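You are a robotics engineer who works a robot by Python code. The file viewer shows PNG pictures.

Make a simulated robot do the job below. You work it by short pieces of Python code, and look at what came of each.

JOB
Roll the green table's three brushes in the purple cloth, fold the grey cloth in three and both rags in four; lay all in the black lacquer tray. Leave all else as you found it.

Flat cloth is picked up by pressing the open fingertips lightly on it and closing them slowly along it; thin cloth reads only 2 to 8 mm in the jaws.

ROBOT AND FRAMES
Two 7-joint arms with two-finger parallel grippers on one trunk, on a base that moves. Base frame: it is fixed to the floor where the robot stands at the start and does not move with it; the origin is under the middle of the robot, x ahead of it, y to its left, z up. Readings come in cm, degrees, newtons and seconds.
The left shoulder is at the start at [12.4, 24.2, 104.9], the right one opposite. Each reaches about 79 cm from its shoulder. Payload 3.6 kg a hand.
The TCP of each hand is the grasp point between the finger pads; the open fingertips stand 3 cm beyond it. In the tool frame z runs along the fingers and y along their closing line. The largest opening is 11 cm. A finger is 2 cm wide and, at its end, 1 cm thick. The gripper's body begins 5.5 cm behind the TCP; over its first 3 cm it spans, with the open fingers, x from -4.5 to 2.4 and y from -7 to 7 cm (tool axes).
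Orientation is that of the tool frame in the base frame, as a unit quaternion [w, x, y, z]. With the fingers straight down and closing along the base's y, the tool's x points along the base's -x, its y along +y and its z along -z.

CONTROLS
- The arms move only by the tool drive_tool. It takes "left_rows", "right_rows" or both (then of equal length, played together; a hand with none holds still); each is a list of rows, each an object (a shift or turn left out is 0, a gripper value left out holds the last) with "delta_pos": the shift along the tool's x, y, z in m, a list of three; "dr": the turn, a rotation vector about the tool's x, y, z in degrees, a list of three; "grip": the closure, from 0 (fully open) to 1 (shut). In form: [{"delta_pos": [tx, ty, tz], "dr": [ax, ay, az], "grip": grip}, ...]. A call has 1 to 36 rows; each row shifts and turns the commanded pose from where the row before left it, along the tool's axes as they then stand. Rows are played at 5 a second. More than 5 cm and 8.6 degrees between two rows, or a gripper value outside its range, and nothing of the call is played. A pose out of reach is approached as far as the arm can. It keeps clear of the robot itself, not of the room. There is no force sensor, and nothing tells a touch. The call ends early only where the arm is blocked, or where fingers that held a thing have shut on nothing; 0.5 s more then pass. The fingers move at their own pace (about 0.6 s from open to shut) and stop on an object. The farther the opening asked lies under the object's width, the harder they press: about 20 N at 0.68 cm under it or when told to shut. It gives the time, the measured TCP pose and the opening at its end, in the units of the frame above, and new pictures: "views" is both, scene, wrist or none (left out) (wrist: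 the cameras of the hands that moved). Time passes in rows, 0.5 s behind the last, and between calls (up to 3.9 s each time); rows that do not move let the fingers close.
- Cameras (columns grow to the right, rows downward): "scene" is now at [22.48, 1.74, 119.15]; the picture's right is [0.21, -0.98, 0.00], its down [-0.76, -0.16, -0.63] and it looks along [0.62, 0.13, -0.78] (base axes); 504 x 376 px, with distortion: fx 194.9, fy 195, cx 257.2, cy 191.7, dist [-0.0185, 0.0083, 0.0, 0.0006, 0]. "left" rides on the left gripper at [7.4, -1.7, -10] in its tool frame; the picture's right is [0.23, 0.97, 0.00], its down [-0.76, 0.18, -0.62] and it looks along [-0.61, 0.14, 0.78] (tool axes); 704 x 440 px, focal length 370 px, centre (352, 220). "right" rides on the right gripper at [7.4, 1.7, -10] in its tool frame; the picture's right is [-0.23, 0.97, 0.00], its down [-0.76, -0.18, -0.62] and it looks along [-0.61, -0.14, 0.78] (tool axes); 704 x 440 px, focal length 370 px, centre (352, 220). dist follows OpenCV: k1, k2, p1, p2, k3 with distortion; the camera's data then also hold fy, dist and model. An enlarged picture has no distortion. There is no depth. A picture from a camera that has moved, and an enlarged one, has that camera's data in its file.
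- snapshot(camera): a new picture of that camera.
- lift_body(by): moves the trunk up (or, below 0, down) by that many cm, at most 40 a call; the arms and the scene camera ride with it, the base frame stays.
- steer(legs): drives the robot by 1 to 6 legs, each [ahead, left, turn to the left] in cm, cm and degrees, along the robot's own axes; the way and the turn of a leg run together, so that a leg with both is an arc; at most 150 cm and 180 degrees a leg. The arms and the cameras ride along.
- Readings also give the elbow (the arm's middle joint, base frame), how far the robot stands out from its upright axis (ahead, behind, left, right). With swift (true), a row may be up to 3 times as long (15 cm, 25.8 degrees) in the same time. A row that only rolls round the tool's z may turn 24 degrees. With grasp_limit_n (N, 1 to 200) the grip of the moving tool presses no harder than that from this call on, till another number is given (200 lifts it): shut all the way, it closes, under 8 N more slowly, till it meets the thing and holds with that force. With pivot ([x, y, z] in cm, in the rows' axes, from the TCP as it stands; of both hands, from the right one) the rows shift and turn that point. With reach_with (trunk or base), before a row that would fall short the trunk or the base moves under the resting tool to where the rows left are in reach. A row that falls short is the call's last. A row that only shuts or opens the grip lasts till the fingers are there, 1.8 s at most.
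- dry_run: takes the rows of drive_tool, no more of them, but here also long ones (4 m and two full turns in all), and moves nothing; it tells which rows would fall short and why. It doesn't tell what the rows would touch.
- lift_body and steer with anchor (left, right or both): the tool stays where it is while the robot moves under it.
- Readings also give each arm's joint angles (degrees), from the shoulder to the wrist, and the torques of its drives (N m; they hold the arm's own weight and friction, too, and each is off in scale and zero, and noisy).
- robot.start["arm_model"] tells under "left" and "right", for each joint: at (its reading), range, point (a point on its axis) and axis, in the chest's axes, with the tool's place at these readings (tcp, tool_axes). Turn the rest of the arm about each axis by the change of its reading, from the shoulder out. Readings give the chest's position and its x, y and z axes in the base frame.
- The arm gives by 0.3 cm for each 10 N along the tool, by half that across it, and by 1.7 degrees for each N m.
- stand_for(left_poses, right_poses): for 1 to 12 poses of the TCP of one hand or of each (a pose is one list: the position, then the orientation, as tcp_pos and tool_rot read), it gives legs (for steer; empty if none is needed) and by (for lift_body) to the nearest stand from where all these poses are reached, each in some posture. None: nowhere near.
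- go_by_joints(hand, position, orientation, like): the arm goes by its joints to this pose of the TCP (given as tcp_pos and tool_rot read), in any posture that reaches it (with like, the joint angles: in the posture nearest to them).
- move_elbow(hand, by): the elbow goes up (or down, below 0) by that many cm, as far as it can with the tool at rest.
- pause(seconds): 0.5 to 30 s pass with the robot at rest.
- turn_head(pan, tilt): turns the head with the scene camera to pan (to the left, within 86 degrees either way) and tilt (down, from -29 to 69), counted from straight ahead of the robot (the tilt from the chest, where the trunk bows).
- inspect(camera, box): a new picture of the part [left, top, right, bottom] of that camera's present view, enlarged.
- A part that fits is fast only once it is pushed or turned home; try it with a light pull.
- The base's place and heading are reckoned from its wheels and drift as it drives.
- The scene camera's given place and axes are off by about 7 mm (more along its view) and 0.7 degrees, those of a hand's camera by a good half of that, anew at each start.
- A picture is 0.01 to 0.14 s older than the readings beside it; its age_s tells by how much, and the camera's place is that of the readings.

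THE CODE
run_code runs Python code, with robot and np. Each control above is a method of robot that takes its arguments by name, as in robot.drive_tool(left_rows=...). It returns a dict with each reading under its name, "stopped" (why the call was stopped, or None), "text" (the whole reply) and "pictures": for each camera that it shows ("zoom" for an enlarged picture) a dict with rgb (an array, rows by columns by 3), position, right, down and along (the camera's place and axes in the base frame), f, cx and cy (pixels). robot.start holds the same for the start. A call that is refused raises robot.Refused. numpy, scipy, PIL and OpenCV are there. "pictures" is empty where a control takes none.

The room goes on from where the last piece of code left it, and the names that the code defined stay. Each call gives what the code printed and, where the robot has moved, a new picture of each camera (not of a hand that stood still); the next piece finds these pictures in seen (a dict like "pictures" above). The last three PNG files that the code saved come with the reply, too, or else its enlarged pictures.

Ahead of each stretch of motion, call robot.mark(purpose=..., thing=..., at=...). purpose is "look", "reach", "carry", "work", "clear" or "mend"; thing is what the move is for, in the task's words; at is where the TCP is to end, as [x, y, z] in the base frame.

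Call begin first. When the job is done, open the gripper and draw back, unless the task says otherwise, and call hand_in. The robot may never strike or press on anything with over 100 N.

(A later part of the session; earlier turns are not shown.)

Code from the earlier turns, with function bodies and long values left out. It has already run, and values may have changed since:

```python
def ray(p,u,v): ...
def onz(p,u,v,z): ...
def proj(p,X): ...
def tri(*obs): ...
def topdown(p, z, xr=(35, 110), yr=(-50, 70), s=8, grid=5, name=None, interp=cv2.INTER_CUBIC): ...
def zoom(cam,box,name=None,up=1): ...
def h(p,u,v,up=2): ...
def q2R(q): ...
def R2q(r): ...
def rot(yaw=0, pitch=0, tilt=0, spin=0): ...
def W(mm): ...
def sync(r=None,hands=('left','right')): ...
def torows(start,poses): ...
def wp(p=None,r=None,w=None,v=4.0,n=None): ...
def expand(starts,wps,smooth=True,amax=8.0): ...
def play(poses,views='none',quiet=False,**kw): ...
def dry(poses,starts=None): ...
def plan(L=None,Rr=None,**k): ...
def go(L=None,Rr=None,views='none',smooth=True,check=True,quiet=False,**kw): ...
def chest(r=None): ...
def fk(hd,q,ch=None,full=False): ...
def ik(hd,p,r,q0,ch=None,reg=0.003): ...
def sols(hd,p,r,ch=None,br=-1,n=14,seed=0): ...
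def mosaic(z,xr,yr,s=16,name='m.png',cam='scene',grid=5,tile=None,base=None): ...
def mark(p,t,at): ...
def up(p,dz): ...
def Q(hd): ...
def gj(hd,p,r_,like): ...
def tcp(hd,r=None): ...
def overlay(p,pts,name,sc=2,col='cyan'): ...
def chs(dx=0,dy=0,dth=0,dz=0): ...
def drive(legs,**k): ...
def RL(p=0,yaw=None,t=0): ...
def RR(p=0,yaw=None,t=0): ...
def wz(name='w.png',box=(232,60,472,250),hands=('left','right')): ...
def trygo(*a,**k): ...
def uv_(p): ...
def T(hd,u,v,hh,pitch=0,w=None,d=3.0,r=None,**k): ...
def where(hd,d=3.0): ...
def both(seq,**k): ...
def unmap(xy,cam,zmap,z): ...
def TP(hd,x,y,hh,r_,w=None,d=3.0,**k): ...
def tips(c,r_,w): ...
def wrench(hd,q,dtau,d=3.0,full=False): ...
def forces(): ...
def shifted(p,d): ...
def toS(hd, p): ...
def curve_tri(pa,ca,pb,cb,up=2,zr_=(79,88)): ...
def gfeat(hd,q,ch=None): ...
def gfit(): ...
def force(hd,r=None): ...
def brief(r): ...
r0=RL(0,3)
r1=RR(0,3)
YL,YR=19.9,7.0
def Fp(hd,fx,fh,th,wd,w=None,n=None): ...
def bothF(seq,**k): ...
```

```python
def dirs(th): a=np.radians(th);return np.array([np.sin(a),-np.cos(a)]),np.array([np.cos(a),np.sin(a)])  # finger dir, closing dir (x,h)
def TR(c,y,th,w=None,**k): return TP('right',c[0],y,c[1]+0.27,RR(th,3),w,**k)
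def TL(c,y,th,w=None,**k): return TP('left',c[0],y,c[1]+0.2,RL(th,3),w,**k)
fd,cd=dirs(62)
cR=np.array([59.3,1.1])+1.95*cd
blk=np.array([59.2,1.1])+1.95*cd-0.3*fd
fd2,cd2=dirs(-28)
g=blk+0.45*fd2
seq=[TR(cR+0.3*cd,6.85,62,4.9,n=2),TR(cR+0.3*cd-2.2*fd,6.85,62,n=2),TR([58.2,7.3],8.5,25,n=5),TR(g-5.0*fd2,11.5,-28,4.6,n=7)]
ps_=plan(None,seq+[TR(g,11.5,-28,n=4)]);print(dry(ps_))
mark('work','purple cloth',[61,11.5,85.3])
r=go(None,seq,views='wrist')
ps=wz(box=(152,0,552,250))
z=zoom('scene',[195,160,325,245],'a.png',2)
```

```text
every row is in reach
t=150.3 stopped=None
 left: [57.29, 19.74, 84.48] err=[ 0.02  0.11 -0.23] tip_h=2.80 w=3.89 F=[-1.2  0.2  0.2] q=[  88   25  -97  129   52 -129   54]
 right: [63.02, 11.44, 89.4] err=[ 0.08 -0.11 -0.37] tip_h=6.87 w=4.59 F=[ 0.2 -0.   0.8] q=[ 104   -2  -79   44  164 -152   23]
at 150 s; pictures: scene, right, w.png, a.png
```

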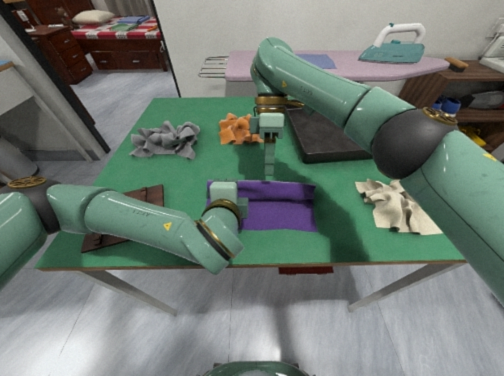

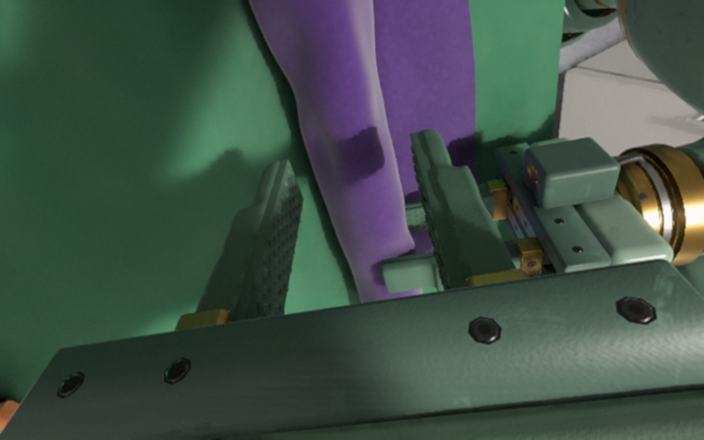

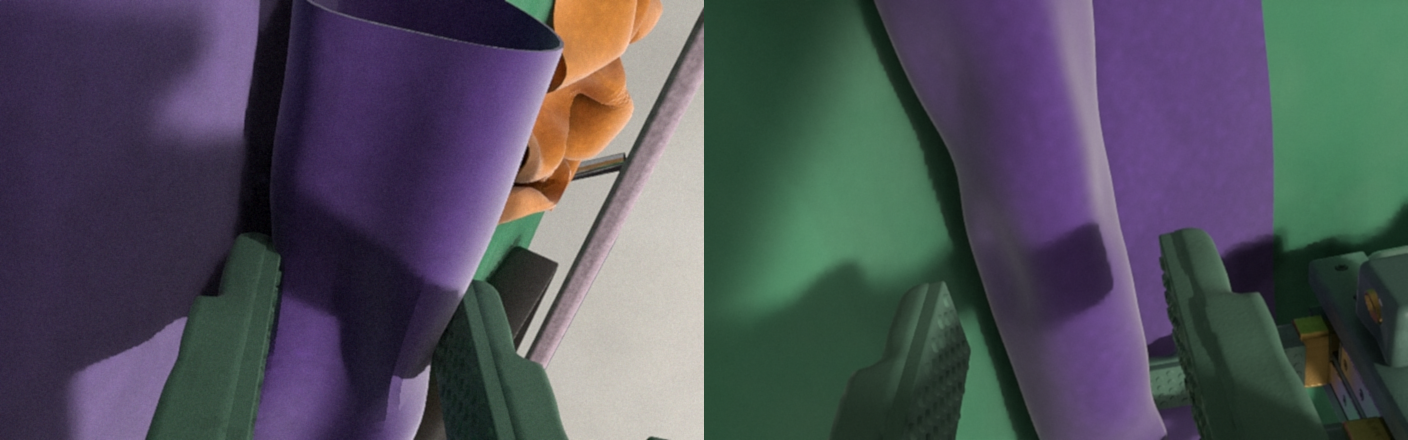

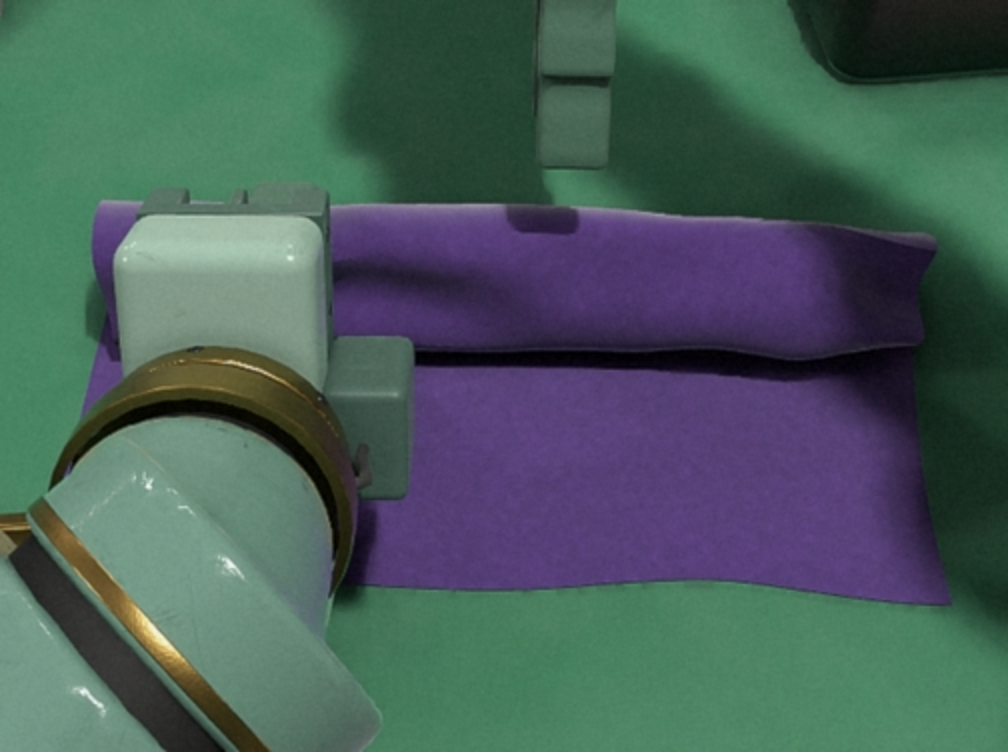

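```python
mark('work','purple cloth',[61,11.5,85.3])
r=trygo(None,[TR(g-1.0*fd2,11.5,-28,4.2,n=3),TR(g,11.5,-28,2.6,n=2),TR(g+[0,0.01],11.5,-28,0.9,n=4)],smooth=False)
ps=wz(box=(152,0,552,250))
```

```text
t=153.4 stopped=None
 left: [57.3, 19.78, 84.45] err=[ 0.03  0.15 -0.26] tip_h=2.77 w=3.89 F=[ 0.6  0.7 -1.3] q=[  88   25  -97  129   52 -129   54]
 right: [60.7, 11.41, 84.99] err=[ 0.1  -0.14 -0.37] tip_h=2.46 w=1.52 F=[-1.2 -1.2  2. ] q=[  98    3  -79   55  155 -142   21]
at 154 s; pictures: scene, right, w.png
```

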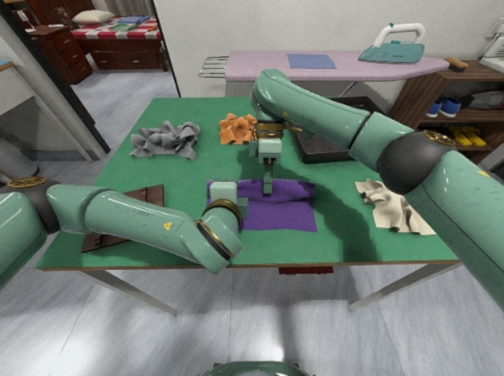

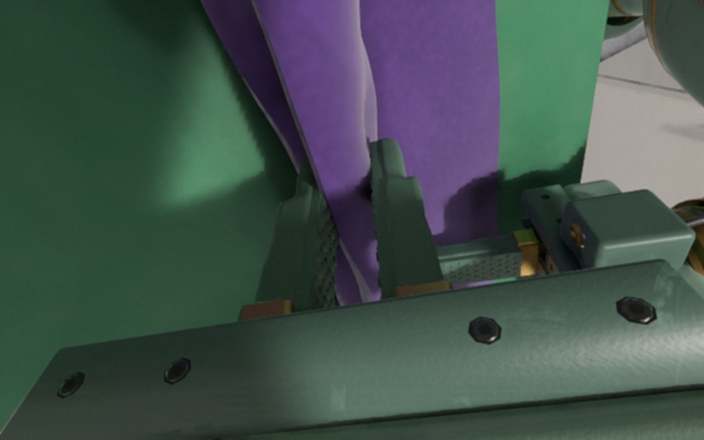

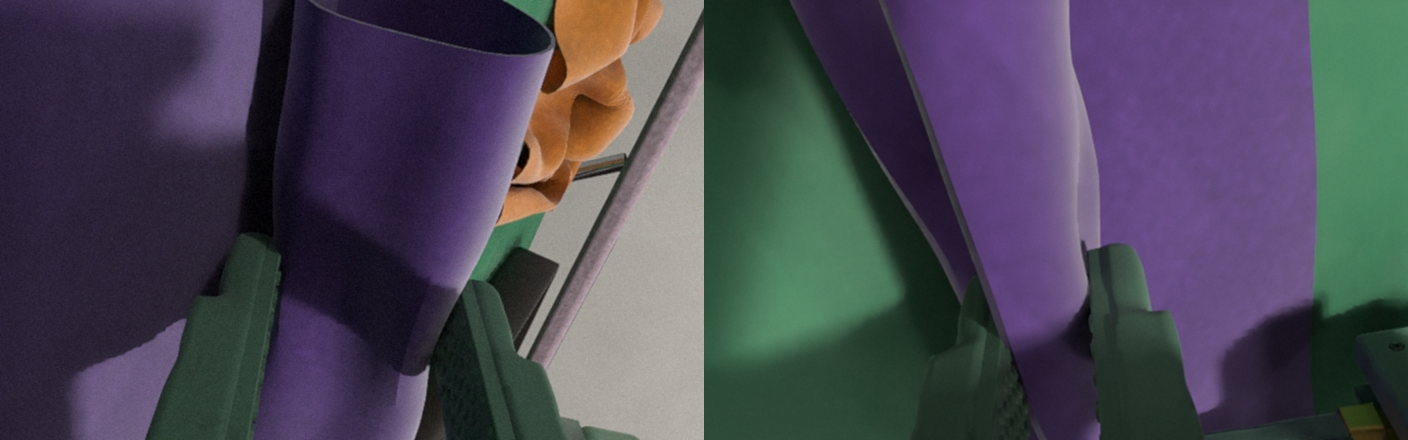

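```python
cL=np.array([59.0,1.1])+1.95*cd
mark('clear','purple cloth',[57,27,92])
go([TL(cL+0.3*cd,19.73,62,4.9,n=2),TL(cL+0.3*cd-2.2*fd,19.73,62,n=2),TL([57,8],26,20,n=6)],quiet=True)
mark('work','purple cloth',[55,11.5,83.8])
r=trygo(None,[TR([59.0,2.55],11.47,10,n=5),TR([57.8,1.9],11.4,55,n=6)])
ps=wz(box=(152,0,552,250))
z=zoom('scene',[195,160,325,245],'a.png',2)
```

```text
t=158.7 stopped=None
 left: [55.92, 26.04, 91.05] err=[-0.06  0.09 -0.25] tip_h=7.96 w=4.89 F=[-0.3  0.3  0.2] q=[  99   36  -74  122  115 -125   34]
 right: [55.04, 11.13, 83.34] err=[ 0.14 -0.12 -0.42] tip_h=1.79 w=1.53 F=[-0.6 -1.3  2.3] q=[  86   16  -95  126   66 -140   63]
at 159 s; pictures: scene, right, left, w.png, a.png
```

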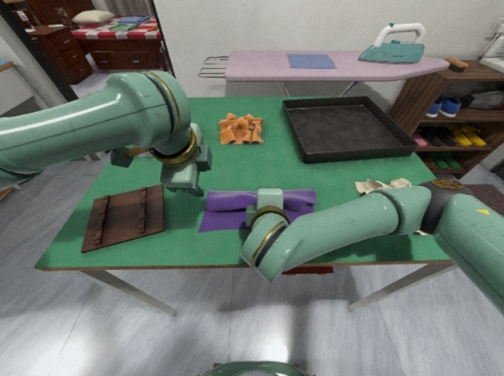

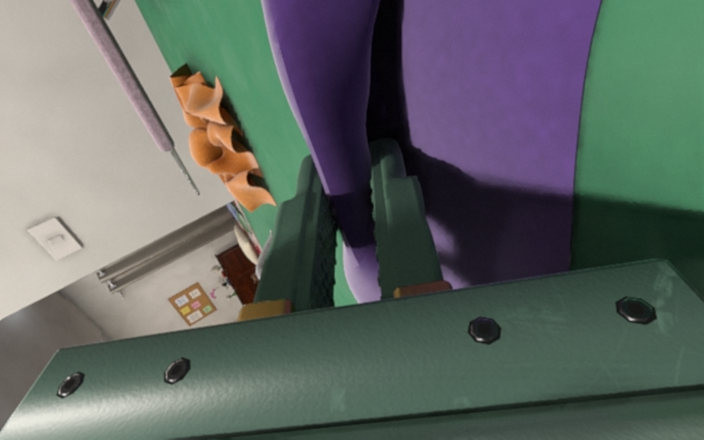

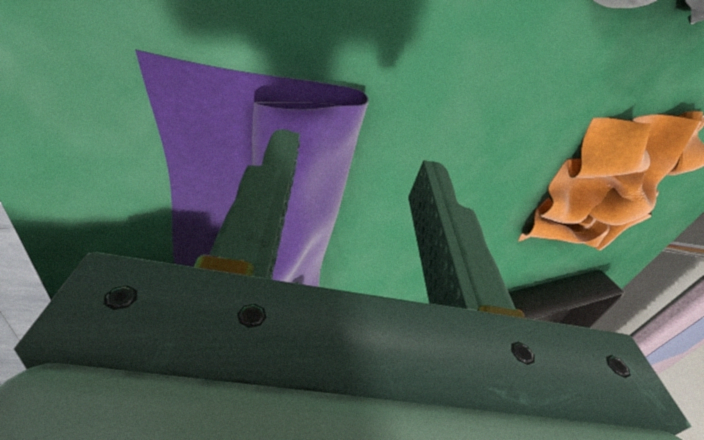

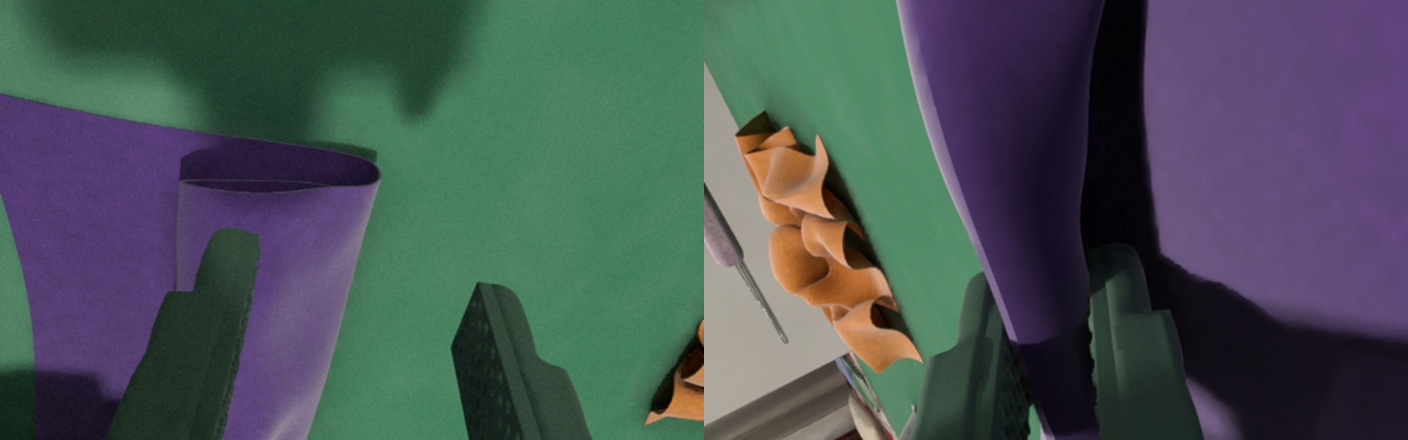

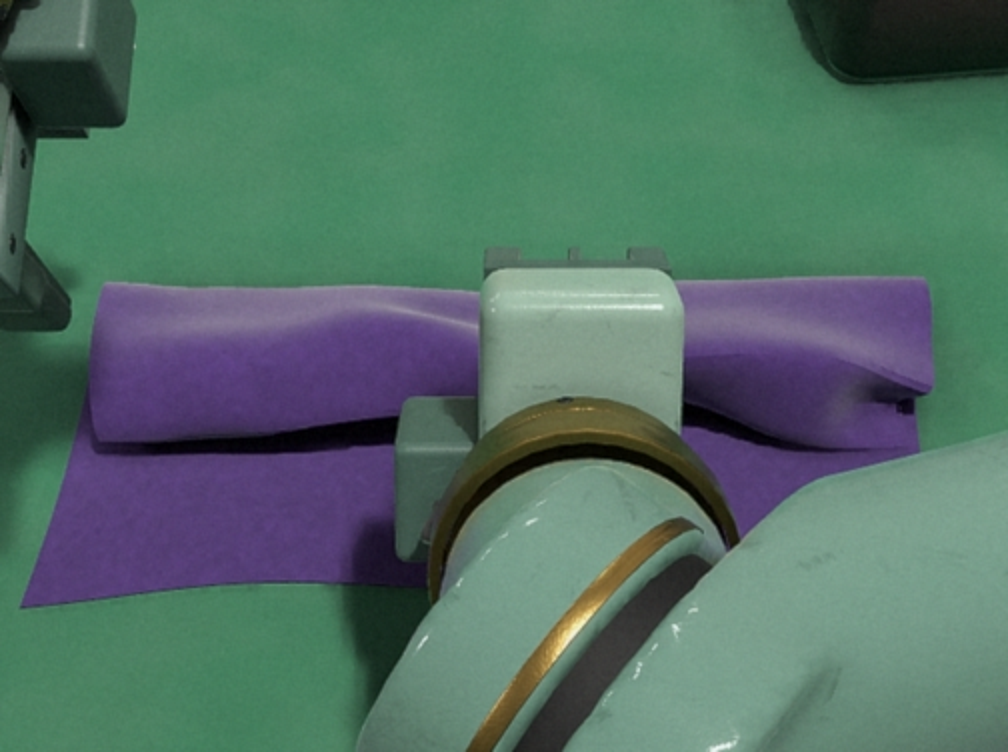

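```python
fd,cd=dirs(55);c=np.array([57.8,1.9])
mark('clear','purple cloth',[57,6,89])
go(None,[TR(c+0.35*cd,11.4,55,2.3,n=2),TR(c+0.35*cd-3.8*fd,11.2,52,n=4)],smooth=False,quiet=True)
r=go([TL([59,6.5],22.5,0,2.5,n=7)],[TR([59,6.5],5,0,2.5,n=7)],views='wrist')
z=zoom('scene',[195,170,325,255],'a.png',2)
mosaic(79.55,(44,66),(-6,30),s=30,name='m.png',tile=100);
```

```text
t=162.4 stopped=None
 left: [58.96, 22.64, 89.77] err=[-0.04  0.14 -0.21] tip_h=6.49 w=2.5 F=[ 0.1 -0.1 -0.4] q=[ 102   25  -76   97  132 -127   26]
 right: [58.62, 4.77, 89.22] err=[ 0.07 -0.21 -0.42] tip_h=6.35 w=2.33 F=[-0.2  0.4  1. ] q=[  97   25  -71  100  132 -133   33]
at 162 s; pictures: scene, right, left, a.png, m.png
```

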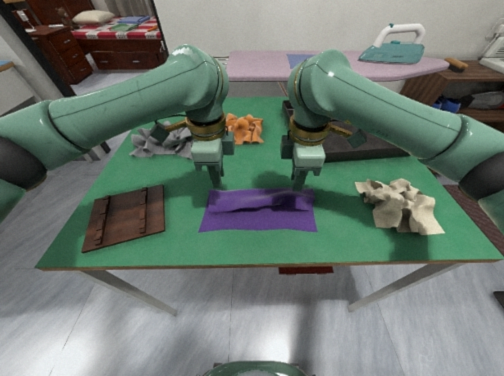

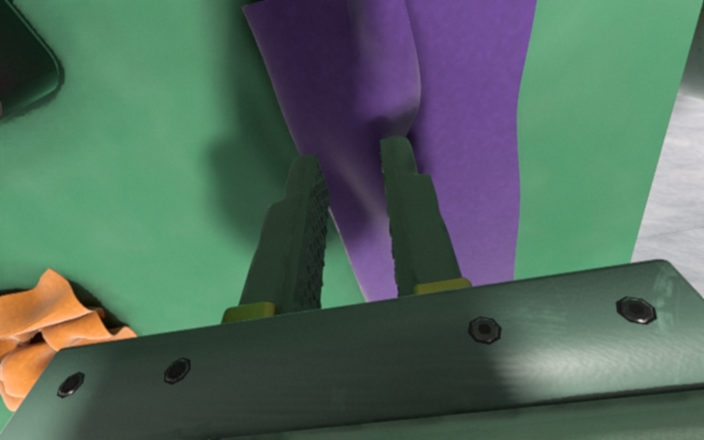

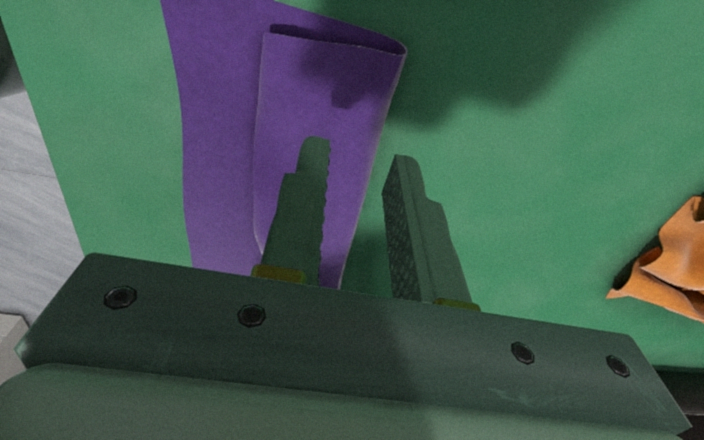

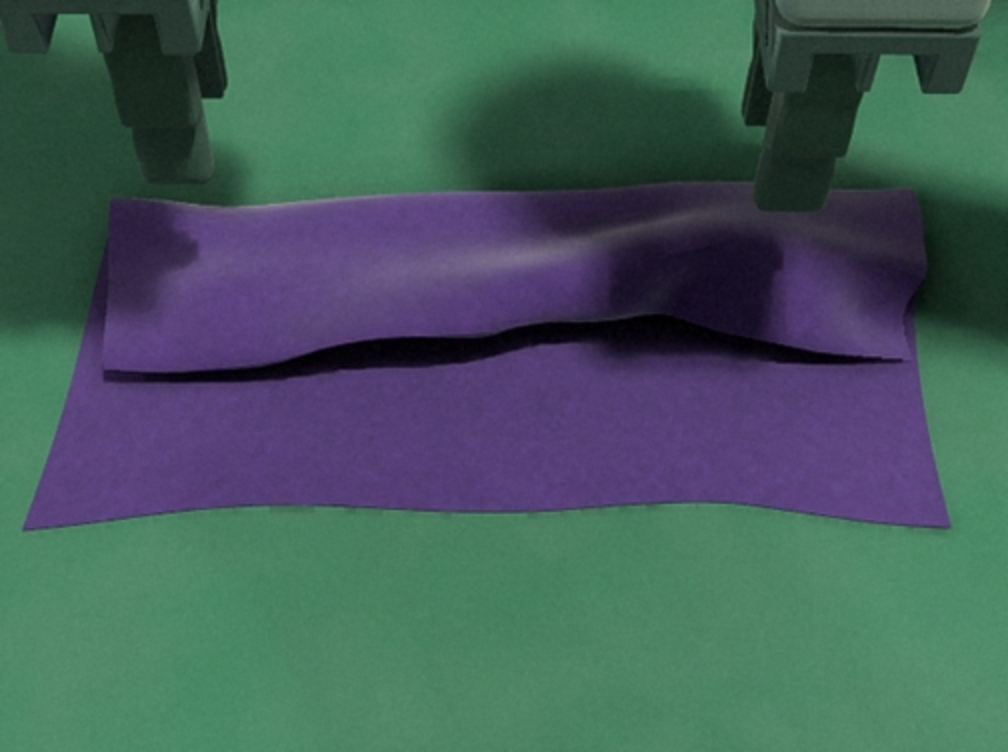

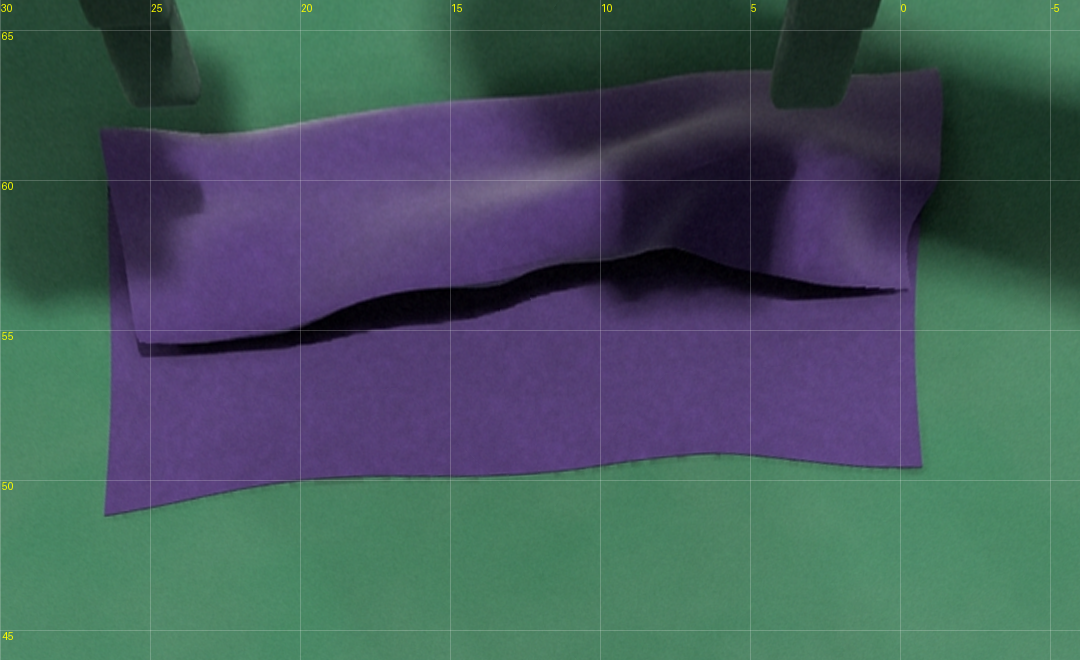

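```python
sync()
def TR(c,y,th,w=None,**k): return TP('right',c[0],y,c[1],RR(th,5),w,**k)
def TL(c,y,th,w=None,**k): return TP('left',c[0],y,c[1],RL(th,5),w,**k)
mark('work','purple cloth',[58,19.8,83.7])
r=go([TL([53.3,3.0],19.6,0,0.0,n=4),TL([53.0,0.42],19.6,0,n=2),TL([54.0,0.42],19.7,0,n=1),TL([58.1,0.45],20.0,0,n=8)],
     [TR([54.6,3.0],6.6,0,0.0,n=4),TR([54.4,0.5],6.6,0,n=2),TR([55.4,0.5],6.7,0,n=1),TR([59.2,0.5],7.0,0,n=8)])
ps=wz(box=(152,0,552,250))
z=zoom('scene',[195,160,325,245],'a.png',2)
```

```text
t=165.9 stopped=None
 left: [58.13, 19.98, 83.69] err=[ 0.03 -0.02 -0.04] tip_h=0.41 w=0.0 F=[ 0.6 -1.2 -0.8] q=[  94   21  -77   97  122 -124   28]
 right: [58.74, 6.97, 83.32] err=[-0.01 -0.01 -0.05] tip_h=0.45 w=0.0 F=[-0.4  0.6  0.1] q=[  88   20  -71   97  122 -131   28]
at 166 s; pictures: scene, right, left, w.png, a.png
```

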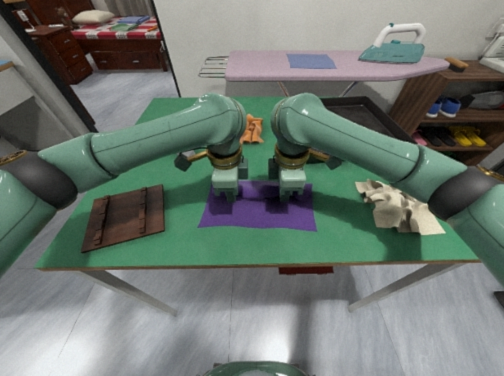

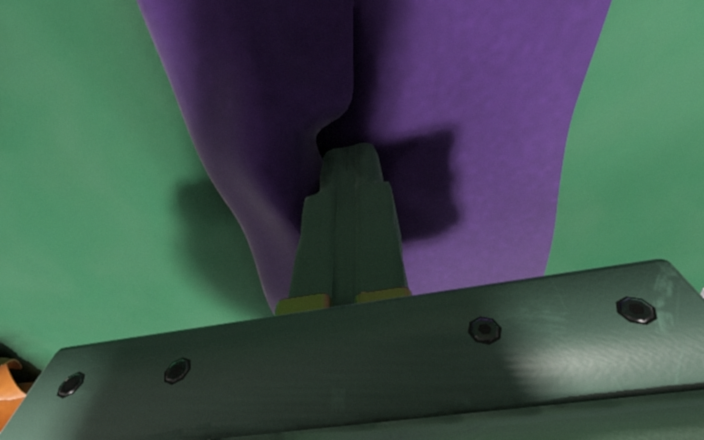

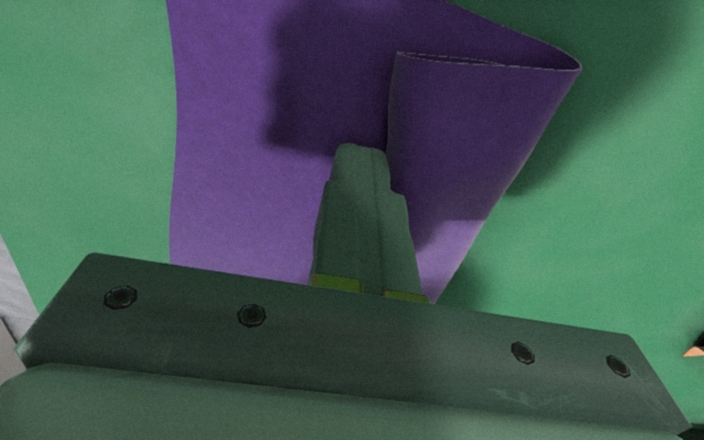

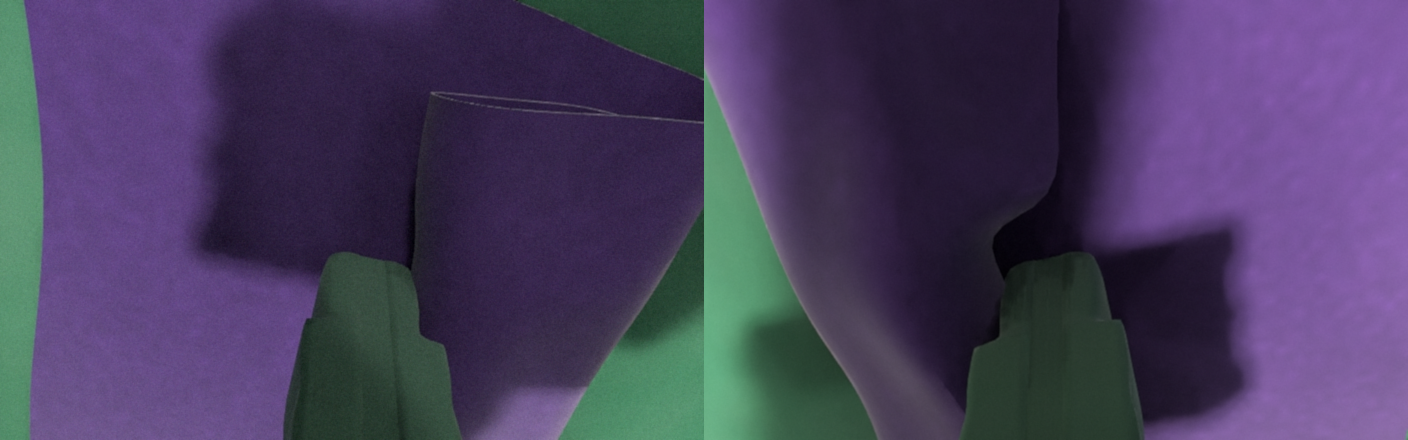

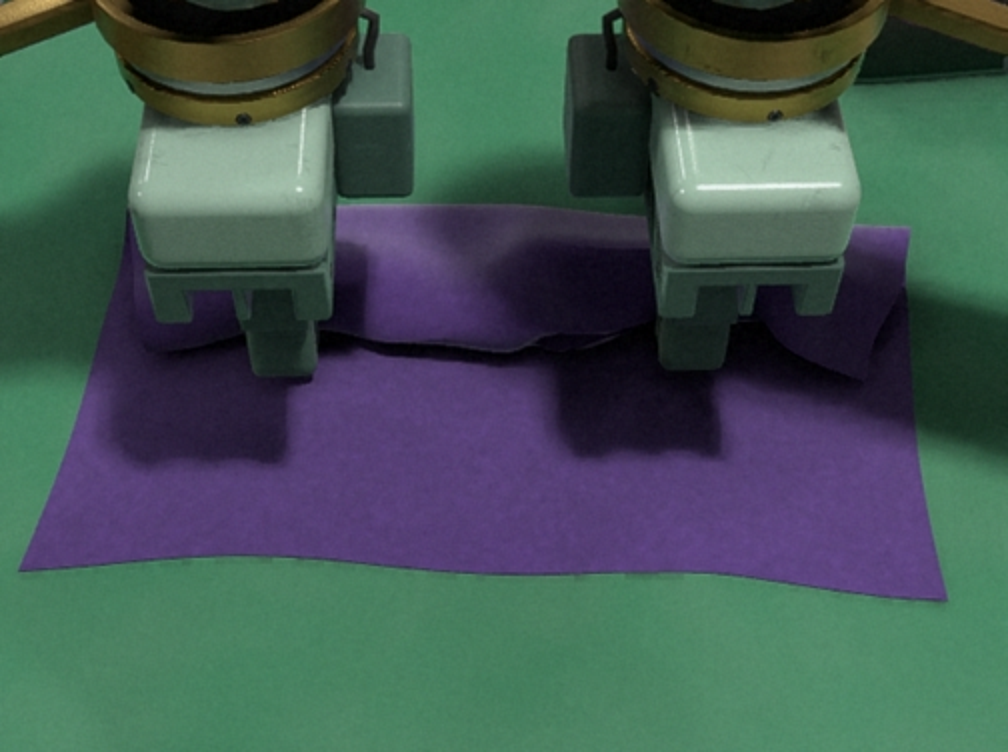

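```python
mark('work','purple cloth',[64.5,19.8,86.5])
r=go([TL([57.8,1.0],20,0,n=1),TL([58.6,3.6],19.6,0,1.0,n=2),TL([64.6,3.5],19.3,0,2.5,n=3)],
     [TR([58.9,1.0],7,0,n=1),TR([59.6,4.0],7.3,0,1.0,n=2),TR([64.2,3.9],7.7,0,2.5,n=3)],views='wrist')
ps=wz(box=(102,0,602,312))
z=zoom('scene',[195,160,325,245],'a.png',2)
```

```text
t=167.8 stopped=None
 left: [64.62, 19.23, 86.67] err=[ 0.02 -0.07 -0.11] tip_h=3.39 w=2.5 F=[-0.4  0.1  0.5] q=[  98   14  -75   77  123 -126   17]
 right: [63.74, 7.7, 86.71] err=[-0.01  0.02 -0.06] tip_h=3.84 w=2.5 F=[-0.2  0.2  0.5] q=[  93   15  -68   83  124 -134   21]
at 168 s; pictures: scene, right, left, w.png, a.png
```

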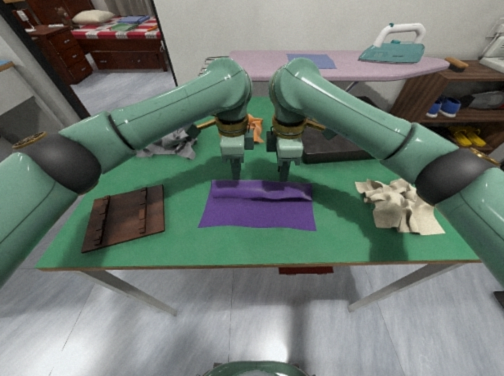

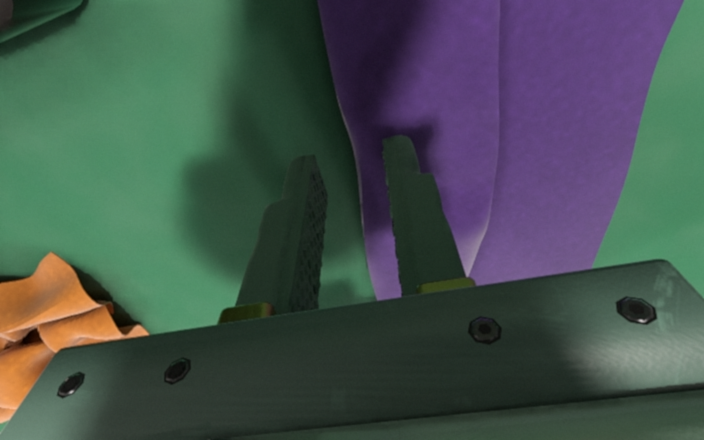

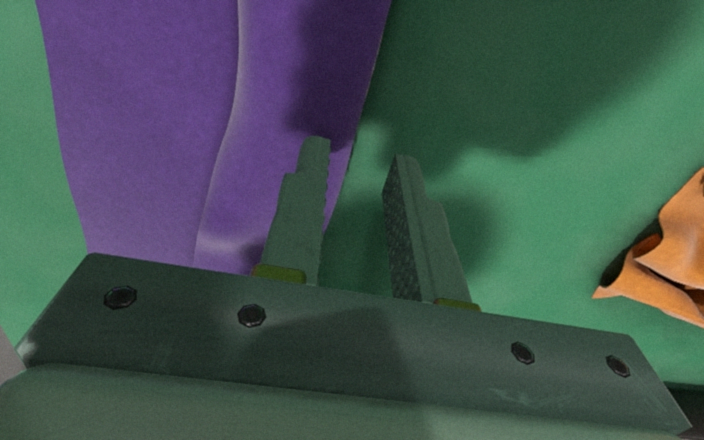

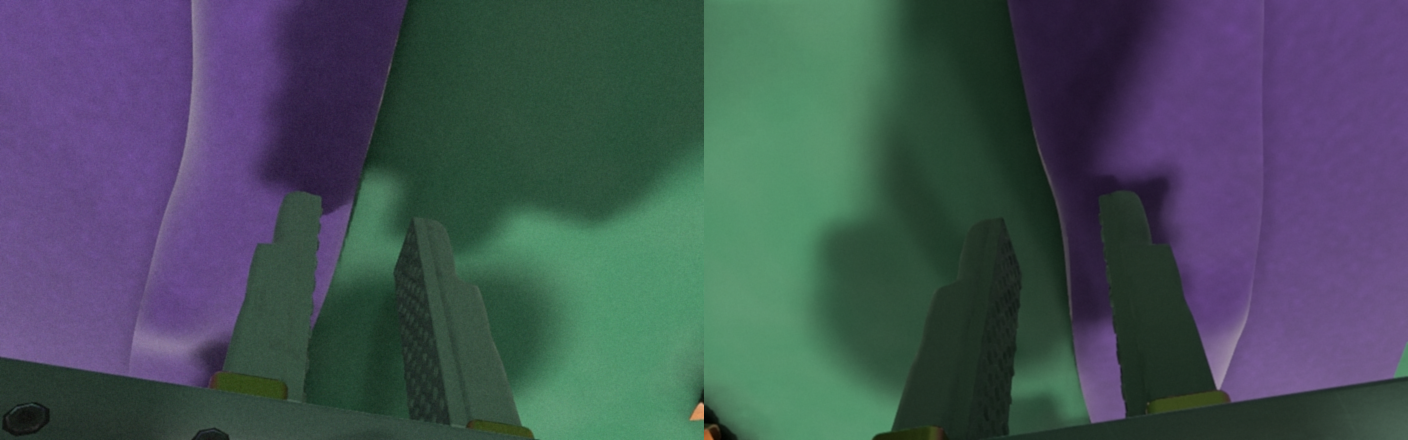

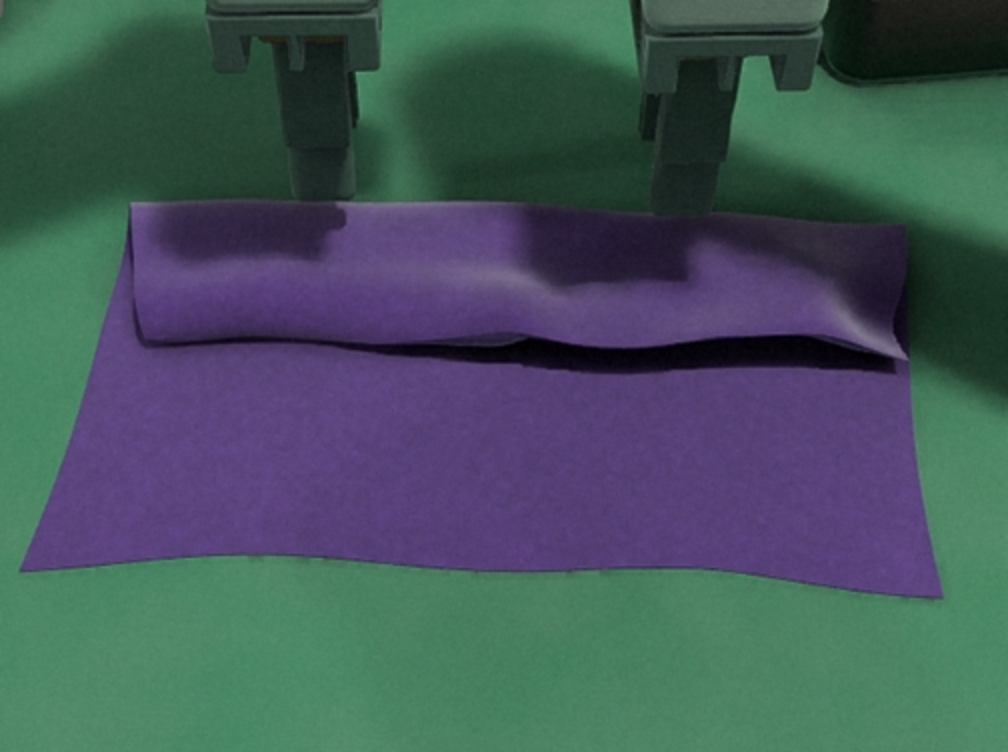

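```python
mark('work','purple cloth',[65,19.3,85])
r=go([TL([65.0,2.45],19.3,0,n=2)],[TR([64.7,2.5],7.7,0,n=2)])
hl=1.62 if force('left')[2]<2.5 else 2.45; hr=1.68 if force('right')[2]<2.5 else 2.5
r=go([TL([65.0,hl],19.3,0,n=2)],[TR([64.7,hr],7.7,0,n=2)])
```

```text
t=168.6 stopped=None
 left: [65.05, 19.31, 85.66] err=[ 0.05  0.01 -0.07] tip_h=2.38 w=2.5 F=[-0.1 -0.2  0.1] q=[  96   13  -74   76  121 -125   15]
 right: [64.18, 7.72, 85.33] err=[-0.07  0.04 -0.04] tip_h=2.46 w=2.5 F=[0.1 1.1 0.2] q=[  91   14  -68   82  120 -133   19]
t=169.5 stopped=None
 left: [65.03, 19.24, 84.86] err=[ 0.03 -0.06 -0.04] tip_h=1.58 w=2.5 F=[-0.9  0.7  1. ] q=[  96   13  -74   76  119 -124   15]
 right: [64.19, 7.73, 84.52] err=[-0.06  0.05 -0.03] tip_h=1.65 w=2.5 F=[ 0.5  0.9 -0. ] q=[  90   14  -67   82  119 -132   18]
at 169 s; pictures: scene, right, left
```

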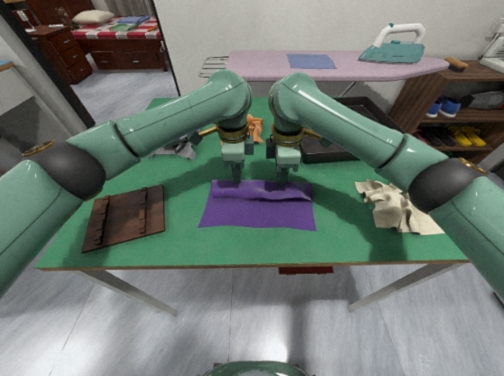

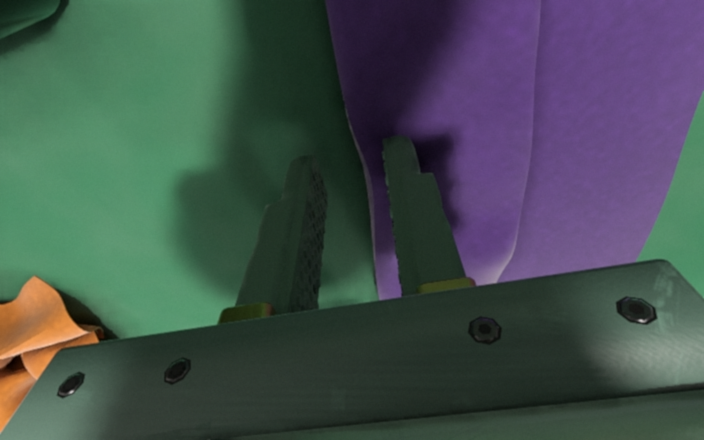

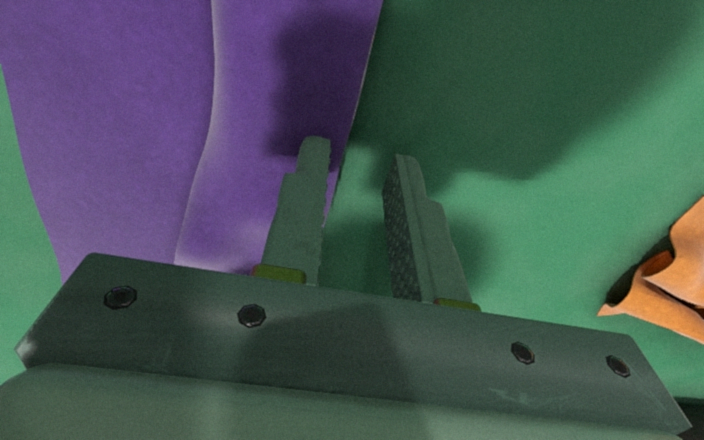

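```python
mark('work','purple cloth',[58.5,19,84.7])
r=go([TL([64.7,1.40],19.3,0,n=1),TL([58.5,1.40],19.0,0,n=9)],[TR([64.4,1.45],7.7,0,n=1),TR([58.2,1.45],7.4,0,n=9)],smooth=False)
ps=wz(box=(102,0,602,312))
z=zoom('scene',[195,160,325,245],'a.png',2)
```

```text
t=171.9 stopped=None
 left: [58.56, 18.96, 84.81] err=[ 0.06 -0.04  0.13] tip_h=1.53 w=2.54 F=[1.4 0.3 5.1] q=[  96   20  -77   95  123 -124   28]
 right: [57.73, 7.49, 84.47] err=[-0.02  0.11  0.15] tip_h=1.60 w=2.5 F=[2.3 0.8 5.5] q=[  90   20  -72  100  123 -131   31]
at 172 s; pictures: scene, right, left, w.png, a.png
```

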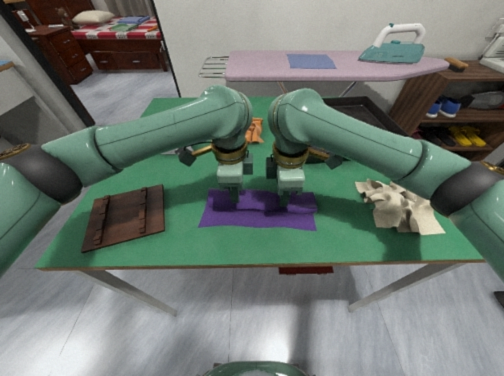

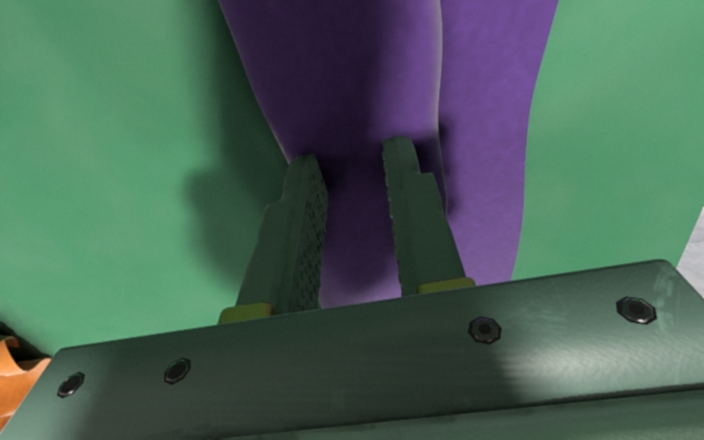

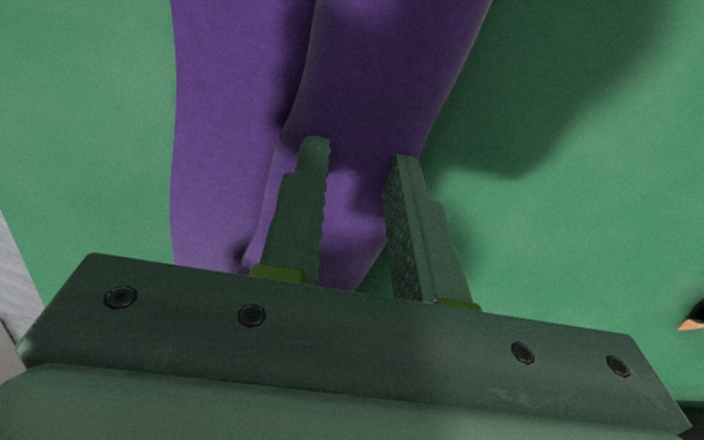

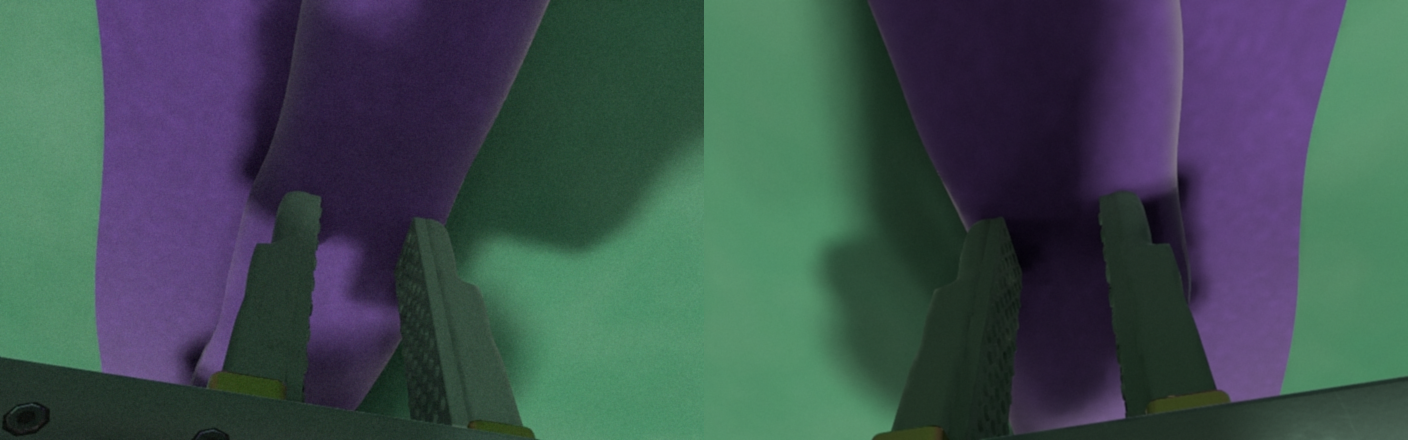

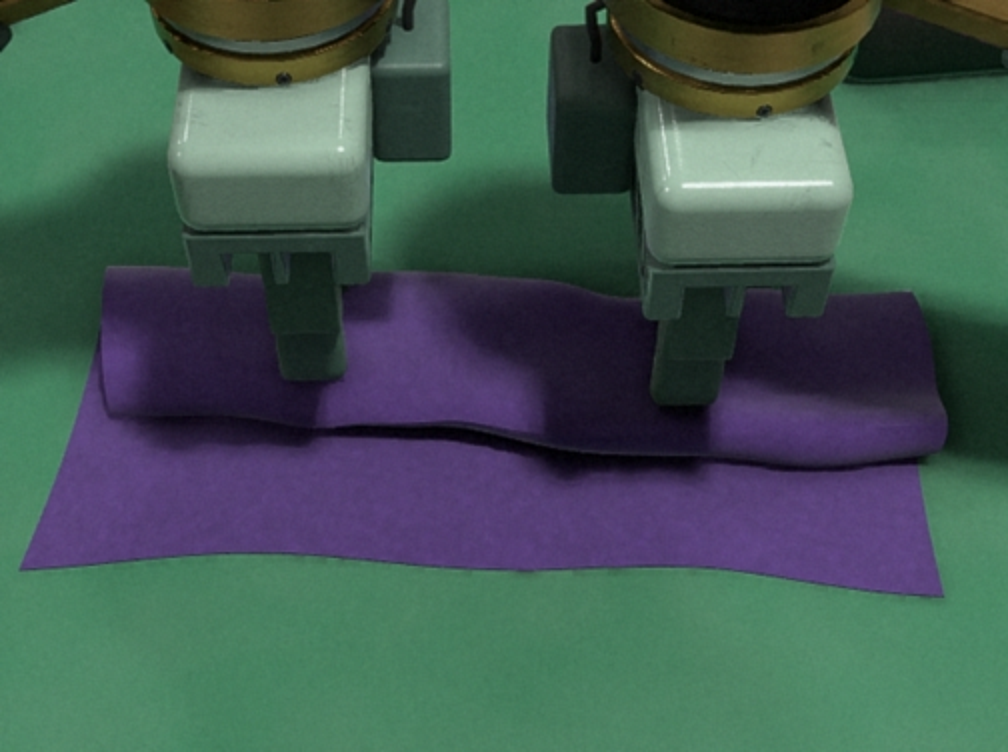

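```python
mark('work','purple cloth',[53,18.8,84.7])
r=go([TL([52.8,1.42],18.8,0,n=8),TL([52.8,2.8],18.8,0,n=2),TL([58.3,3.6],19,0,n=3)],[TR([52.8,1.5],7.2,0,n=8),TR([52.8,2.9],7.2,0,n=2),TR([58.0,3.7],7.4,0,n=3)],smooth=False)
ps=wz(box=(102,0,602,312))
z=zoom('scene',[190,170,330,262],'a.png',2)
```

```text
t=175.0 stopped=None
 left: [58.33, 19.07, 86.79] err=[ 0.03  0.07 -0.09] tip_h=3.51 w=2.5 F=[-0.2  0.2  0.5] q=[  99   20  -78   95  127 -124   29]
 right: [57.56, 7.46, 86.54] err=[ 0.01  0.08 -0.03] tip_h=3.67 w=2.5 F=[-0.2  0.7  0.2] q=[  94   20  -72  100  128 -132   32]
at 175 s; pictures: scene, right, left, w.png, a.png
```

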